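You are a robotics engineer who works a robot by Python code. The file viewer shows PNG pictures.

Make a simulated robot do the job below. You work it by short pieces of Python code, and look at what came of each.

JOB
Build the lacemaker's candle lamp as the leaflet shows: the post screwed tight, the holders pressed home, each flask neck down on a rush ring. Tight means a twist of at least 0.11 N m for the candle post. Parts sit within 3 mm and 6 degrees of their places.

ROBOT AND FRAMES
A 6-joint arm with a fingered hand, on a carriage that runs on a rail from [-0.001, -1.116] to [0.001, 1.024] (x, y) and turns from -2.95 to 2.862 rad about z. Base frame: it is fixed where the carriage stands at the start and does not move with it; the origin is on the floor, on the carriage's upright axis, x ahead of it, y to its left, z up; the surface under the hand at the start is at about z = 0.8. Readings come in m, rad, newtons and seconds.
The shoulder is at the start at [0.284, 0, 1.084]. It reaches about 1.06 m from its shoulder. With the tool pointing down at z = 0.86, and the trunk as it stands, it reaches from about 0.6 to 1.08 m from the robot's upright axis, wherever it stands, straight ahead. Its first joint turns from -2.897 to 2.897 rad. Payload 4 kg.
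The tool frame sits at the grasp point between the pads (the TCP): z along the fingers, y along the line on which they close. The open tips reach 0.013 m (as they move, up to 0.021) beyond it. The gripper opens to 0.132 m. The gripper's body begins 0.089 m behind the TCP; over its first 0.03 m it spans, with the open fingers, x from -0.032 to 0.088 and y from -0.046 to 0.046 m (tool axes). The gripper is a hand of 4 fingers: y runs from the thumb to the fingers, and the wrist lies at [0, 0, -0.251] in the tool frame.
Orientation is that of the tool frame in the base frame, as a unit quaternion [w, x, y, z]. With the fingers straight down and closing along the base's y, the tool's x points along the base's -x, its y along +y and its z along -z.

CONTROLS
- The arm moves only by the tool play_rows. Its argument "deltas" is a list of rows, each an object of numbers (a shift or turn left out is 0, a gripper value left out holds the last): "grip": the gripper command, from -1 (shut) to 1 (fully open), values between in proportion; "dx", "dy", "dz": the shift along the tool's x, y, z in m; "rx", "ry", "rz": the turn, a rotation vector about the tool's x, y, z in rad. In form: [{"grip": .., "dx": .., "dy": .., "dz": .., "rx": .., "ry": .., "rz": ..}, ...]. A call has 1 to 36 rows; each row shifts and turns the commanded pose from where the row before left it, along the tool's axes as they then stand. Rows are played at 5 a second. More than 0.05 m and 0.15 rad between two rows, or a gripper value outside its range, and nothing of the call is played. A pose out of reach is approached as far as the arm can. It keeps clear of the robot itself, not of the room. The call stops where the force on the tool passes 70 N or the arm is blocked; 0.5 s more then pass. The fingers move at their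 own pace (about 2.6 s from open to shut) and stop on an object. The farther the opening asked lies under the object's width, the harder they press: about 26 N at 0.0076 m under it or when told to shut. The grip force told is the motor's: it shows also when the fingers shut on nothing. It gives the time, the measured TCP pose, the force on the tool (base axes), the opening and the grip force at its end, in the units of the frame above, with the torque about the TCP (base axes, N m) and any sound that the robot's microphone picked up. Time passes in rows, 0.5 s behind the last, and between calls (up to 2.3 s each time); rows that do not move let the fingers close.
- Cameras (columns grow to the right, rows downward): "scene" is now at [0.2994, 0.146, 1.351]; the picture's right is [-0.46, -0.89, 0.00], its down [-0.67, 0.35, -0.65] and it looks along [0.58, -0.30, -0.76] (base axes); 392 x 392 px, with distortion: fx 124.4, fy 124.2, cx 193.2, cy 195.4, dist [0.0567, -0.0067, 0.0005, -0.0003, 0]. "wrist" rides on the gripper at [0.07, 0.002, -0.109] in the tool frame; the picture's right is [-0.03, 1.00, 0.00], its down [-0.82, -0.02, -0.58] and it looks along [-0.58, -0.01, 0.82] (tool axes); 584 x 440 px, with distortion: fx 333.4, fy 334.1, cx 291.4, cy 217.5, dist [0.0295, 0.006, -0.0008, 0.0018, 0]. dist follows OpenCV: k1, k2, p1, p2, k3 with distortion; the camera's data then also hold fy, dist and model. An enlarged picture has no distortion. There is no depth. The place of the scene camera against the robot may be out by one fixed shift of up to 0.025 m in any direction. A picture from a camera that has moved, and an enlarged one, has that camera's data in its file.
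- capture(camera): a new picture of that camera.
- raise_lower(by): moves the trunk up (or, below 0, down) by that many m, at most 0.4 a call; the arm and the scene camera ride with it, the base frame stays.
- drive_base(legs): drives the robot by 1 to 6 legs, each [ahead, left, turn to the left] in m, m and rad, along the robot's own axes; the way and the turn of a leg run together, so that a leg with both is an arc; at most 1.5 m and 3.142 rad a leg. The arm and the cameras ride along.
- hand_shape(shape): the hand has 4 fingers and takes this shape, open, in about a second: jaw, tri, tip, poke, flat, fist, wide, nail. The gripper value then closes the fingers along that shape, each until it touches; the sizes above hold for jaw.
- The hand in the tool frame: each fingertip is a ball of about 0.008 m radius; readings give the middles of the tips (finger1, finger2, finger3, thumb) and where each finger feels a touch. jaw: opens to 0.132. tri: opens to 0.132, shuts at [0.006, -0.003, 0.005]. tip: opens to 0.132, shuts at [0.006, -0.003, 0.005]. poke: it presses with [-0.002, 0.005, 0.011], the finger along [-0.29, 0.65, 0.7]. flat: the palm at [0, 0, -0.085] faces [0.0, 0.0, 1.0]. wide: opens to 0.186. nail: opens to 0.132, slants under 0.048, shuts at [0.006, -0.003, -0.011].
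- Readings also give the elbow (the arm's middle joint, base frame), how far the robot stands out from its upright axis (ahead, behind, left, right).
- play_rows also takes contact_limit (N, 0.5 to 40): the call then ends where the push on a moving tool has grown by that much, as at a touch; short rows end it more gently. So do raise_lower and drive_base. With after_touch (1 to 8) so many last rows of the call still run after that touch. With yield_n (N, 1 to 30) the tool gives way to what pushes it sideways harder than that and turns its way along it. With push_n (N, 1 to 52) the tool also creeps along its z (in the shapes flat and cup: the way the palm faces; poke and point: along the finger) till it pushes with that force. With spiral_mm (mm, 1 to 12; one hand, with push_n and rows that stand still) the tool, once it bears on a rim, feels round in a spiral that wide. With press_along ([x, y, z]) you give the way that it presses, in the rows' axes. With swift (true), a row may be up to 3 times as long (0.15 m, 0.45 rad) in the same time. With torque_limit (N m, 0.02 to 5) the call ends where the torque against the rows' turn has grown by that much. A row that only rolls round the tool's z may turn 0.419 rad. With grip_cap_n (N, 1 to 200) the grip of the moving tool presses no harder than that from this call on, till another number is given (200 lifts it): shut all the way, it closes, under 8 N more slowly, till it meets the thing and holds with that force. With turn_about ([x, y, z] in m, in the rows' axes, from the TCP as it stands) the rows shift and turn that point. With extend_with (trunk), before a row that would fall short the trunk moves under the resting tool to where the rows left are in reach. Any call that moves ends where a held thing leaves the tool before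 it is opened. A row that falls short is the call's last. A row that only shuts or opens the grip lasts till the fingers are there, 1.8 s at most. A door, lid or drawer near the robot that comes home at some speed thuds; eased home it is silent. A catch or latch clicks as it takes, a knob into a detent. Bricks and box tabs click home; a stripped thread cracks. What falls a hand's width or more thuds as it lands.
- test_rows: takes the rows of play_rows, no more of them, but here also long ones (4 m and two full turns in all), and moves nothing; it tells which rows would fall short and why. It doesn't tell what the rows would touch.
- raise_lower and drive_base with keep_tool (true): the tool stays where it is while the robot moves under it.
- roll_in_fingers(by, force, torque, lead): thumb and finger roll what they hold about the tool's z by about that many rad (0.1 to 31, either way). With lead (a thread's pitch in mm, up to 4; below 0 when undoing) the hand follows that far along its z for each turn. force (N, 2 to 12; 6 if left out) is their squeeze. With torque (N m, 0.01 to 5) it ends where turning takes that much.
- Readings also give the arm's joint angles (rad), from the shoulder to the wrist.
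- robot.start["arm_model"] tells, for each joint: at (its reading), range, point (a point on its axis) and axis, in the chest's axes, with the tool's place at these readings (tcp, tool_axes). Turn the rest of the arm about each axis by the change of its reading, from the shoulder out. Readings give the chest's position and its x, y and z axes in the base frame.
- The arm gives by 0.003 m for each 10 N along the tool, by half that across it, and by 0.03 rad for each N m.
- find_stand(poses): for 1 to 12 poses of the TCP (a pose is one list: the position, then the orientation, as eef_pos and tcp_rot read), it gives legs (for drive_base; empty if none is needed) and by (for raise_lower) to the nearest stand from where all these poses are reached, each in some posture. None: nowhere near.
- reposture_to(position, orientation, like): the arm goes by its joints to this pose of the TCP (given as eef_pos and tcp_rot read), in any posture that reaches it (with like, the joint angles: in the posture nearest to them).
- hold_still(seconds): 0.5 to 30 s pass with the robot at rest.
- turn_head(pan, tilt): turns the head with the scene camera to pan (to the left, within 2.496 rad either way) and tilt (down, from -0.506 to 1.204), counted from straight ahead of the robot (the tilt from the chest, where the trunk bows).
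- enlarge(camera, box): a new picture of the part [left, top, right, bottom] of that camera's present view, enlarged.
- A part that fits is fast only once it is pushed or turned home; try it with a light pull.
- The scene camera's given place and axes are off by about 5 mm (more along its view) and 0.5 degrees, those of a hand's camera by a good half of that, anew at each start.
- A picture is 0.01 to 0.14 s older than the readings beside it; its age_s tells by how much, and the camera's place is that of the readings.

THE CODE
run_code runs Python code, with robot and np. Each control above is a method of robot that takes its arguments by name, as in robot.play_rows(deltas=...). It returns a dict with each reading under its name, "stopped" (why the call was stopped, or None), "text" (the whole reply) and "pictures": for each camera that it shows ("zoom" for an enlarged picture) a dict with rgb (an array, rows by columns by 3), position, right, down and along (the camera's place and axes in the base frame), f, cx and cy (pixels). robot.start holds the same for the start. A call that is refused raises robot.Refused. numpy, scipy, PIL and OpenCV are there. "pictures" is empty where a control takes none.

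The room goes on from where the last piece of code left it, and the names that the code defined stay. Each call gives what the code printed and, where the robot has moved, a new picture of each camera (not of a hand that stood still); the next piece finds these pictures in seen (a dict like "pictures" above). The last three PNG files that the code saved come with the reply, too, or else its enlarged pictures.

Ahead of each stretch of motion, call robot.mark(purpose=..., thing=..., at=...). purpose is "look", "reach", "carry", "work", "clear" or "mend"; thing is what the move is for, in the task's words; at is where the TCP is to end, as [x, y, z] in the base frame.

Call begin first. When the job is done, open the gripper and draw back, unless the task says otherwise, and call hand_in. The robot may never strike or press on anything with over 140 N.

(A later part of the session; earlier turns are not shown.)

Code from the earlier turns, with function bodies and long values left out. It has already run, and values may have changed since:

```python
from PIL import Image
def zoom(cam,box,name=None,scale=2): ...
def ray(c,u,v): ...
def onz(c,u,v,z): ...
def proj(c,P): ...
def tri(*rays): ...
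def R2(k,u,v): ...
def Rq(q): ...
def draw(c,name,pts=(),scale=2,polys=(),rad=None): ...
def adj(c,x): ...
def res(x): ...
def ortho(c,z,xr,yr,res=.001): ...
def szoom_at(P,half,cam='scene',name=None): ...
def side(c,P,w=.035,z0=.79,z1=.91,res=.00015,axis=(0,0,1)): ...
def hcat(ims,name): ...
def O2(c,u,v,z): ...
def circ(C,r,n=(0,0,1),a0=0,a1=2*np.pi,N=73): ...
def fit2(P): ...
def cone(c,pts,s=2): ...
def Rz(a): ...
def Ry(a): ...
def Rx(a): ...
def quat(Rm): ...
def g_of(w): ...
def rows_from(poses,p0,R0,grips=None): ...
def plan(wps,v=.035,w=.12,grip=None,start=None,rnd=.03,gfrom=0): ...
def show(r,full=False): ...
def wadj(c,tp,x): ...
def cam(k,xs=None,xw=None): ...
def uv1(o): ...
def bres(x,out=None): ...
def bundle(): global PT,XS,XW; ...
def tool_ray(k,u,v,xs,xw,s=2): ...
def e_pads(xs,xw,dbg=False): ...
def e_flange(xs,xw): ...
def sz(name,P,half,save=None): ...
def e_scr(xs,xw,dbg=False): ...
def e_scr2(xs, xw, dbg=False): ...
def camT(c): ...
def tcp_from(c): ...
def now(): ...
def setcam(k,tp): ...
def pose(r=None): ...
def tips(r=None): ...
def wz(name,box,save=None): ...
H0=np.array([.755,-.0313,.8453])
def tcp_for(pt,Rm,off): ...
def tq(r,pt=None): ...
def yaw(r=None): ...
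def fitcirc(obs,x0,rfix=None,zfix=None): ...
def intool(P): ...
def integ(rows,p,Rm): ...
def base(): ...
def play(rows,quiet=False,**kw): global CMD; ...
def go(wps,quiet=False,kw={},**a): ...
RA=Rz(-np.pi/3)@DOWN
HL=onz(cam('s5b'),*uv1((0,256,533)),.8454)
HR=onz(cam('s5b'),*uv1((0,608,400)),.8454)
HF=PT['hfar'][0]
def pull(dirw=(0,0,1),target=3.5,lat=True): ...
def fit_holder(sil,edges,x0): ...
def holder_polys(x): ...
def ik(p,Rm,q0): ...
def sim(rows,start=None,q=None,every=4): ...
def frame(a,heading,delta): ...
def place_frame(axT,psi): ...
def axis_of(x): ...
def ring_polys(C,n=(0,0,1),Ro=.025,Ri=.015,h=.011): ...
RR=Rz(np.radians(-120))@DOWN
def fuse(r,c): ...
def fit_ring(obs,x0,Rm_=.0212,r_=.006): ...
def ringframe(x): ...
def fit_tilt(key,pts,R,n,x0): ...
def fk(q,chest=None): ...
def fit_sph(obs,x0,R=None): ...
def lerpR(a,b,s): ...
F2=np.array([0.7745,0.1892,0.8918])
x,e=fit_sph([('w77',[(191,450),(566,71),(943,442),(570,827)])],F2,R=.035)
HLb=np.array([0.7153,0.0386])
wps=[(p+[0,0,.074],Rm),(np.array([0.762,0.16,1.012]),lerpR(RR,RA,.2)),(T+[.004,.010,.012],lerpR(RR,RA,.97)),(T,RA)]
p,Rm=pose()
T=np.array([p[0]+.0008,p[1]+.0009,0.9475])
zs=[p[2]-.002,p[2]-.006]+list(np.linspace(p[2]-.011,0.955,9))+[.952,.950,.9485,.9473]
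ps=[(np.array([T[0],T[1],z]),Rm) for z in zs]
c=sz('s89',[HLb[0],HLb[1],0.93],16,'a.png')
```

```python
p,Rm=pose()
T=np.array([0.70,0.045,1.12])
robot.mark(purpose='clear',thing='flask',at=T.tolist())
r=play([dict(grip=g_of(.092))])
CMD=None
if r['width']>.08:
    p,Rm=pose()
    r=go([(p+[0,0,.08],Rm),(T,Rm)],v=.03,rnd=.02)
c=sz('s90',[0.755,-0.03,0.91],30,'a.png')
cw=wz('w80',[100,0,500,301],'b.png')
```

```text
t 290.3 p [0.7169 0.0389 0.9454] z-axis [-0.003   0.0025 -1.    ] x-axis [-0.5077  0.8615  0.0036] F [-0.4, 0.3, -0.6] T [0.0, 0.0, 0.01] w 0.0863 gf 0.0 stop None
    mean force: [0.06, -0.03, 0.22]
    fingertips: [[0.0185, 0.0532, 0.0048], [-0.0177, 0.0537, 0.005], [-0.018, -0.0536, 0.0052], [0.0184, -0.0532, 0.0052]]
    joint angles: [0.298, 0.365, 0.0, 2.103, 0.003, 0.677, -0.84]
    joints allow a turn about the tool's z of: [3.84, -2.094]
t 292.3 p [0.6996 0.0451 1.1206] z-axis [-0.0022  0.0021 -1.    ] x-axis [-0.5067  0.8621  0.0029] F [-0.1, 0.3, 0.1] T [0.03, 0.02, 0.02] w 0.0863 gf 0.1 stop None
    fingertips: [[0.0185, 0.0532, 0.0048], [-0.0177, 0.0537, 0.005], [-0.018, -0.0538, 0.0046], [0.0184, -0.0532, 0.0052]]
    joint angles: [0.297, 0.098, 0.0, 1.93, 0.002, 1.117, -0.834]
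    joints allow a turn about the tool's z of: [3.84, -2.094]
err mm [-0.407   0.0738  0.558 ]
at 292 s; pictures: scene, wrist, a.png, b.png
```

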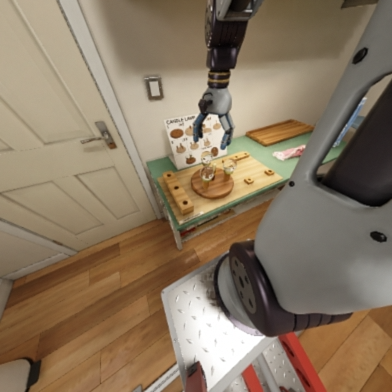

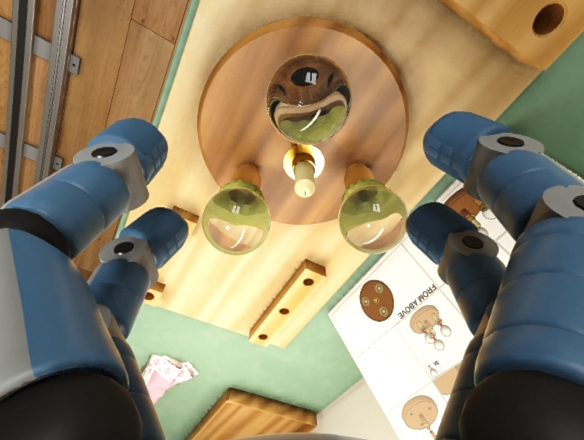

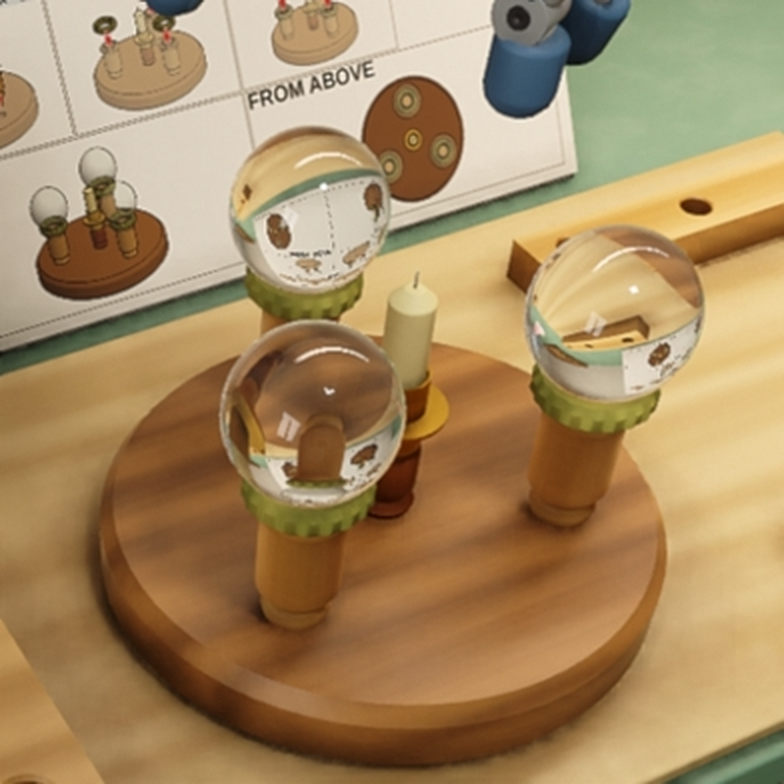

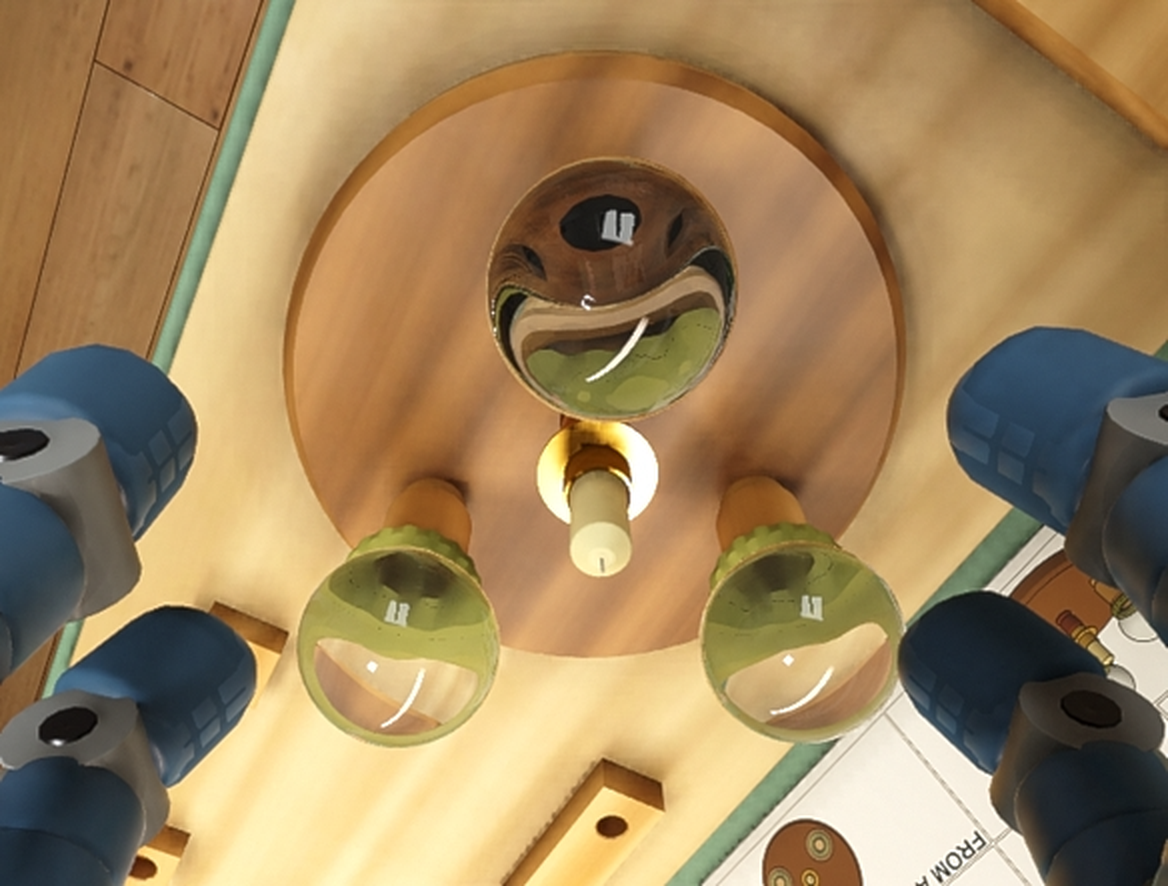

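```python
obs={'L':([(487,292),(612,155),(738,285),(614,423)],[(220,415),(312,320),(405,413),(313,507)],HL),
     'R':([(297,645),(400,546),(499,642),(395,747)],[(526,313),(615,224),(706,312),(616,402)],HR),
     'F':([(699,642),(798,541),(905,642),(805,743)],[(229,208),(310,125),(393,207),(311,291)],HF)}
for k,(w,s,H) in obs.items():
    x,e=fit_sph([('w80',w),('s90',s)],np.array([H[0],H[1],.948]),R=.035)
    print(k,x[:3],'off holder mm',(x[:2]-np.array(H[:2]))*1e3,'res',e)
c=sz('s91',[1.03,-0.11,0.92],34,'a.png')
c=sz('s92',[0.76,-0.03,0.90],20,'b.png')
```

```text
L [0.7171 0.0391 0.9484] off holder mm [2.0677 1.028 ] res 0.0002113370801422737
R [ 0.7138 -0.1006  0.9498] off holder mm [-1.3625 -0.0311] res 0.00035914825645128046
F [ 0.8348 -0.0311  0.9495] off holder mm [-0.4736  0.5523] res 0.0007835852867286372
at 292 s; pictures: a.png, b.png
```

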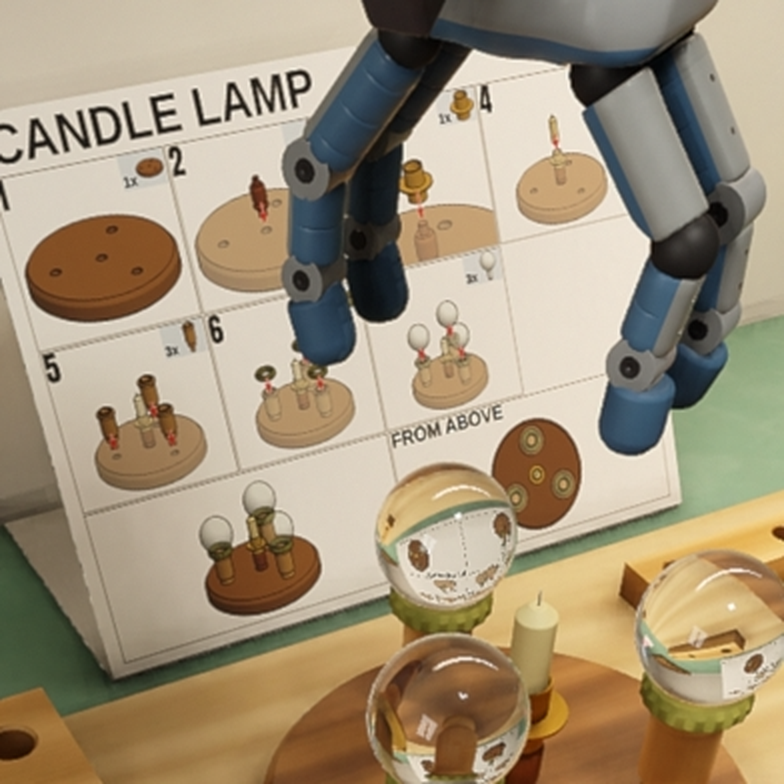

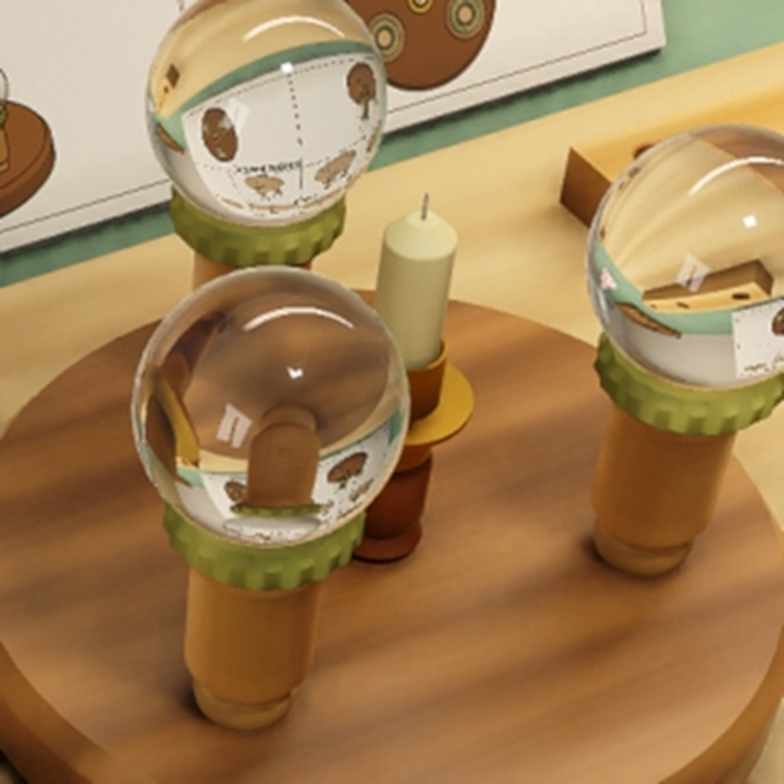

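```python
ims=[]
for k,H in (('L',HL),('R',HR),('F',HF)):
    c=sz('t'+k,[H[0],H[1],0.905],16)
    ims.append(side(c,[H[0],H[1],0],w=.04,z0=.825,z1=1.0,res=.0002))
W=sum(i.width for i in ims); out=Image.new('RGB',(W,ims[0].height)); x0=0
for i in ims: out.paste(i,(x0,0)); x0+=i.width
out.save('a.png')
cw=wz('w81',[160,5,450,224])
draw(cw,'b.png',[[HL[0],HL[1],.949],[H0[0],H0[1],.967]],polys=[circ([H0[0],H0[1],.8453],.12),circ([H0[0],H0[1],.899],.022)])
```

```text
at 292 s; pictures: a.png, b.png
```

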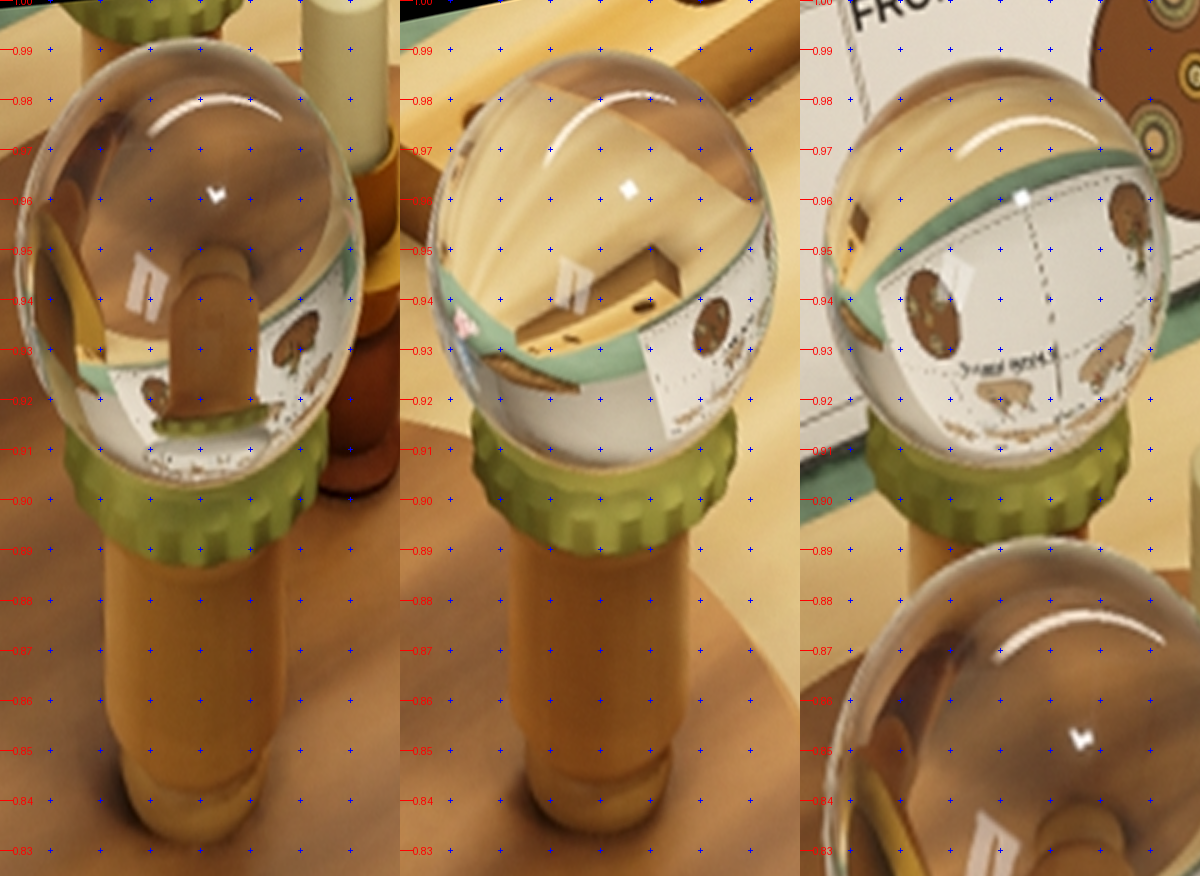

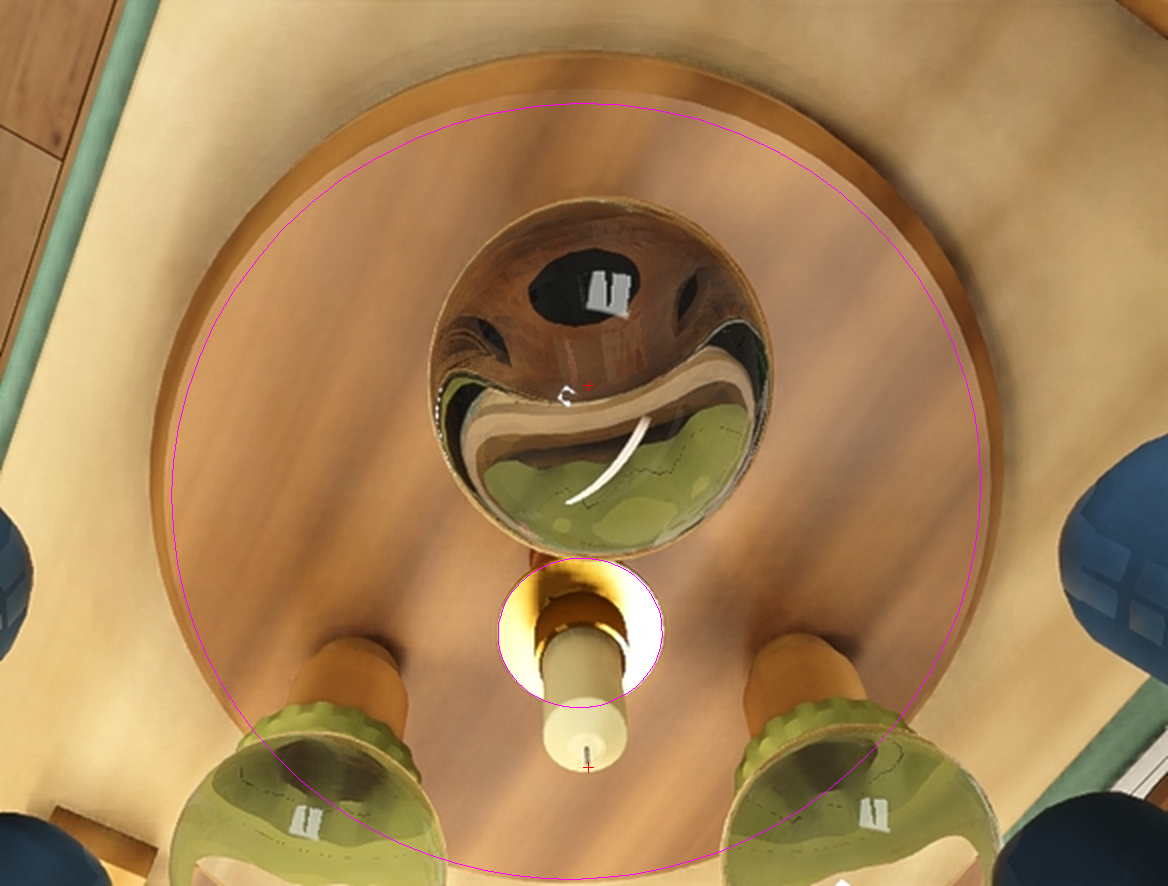

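Request:
hand_in()

```text
Handed in.
```

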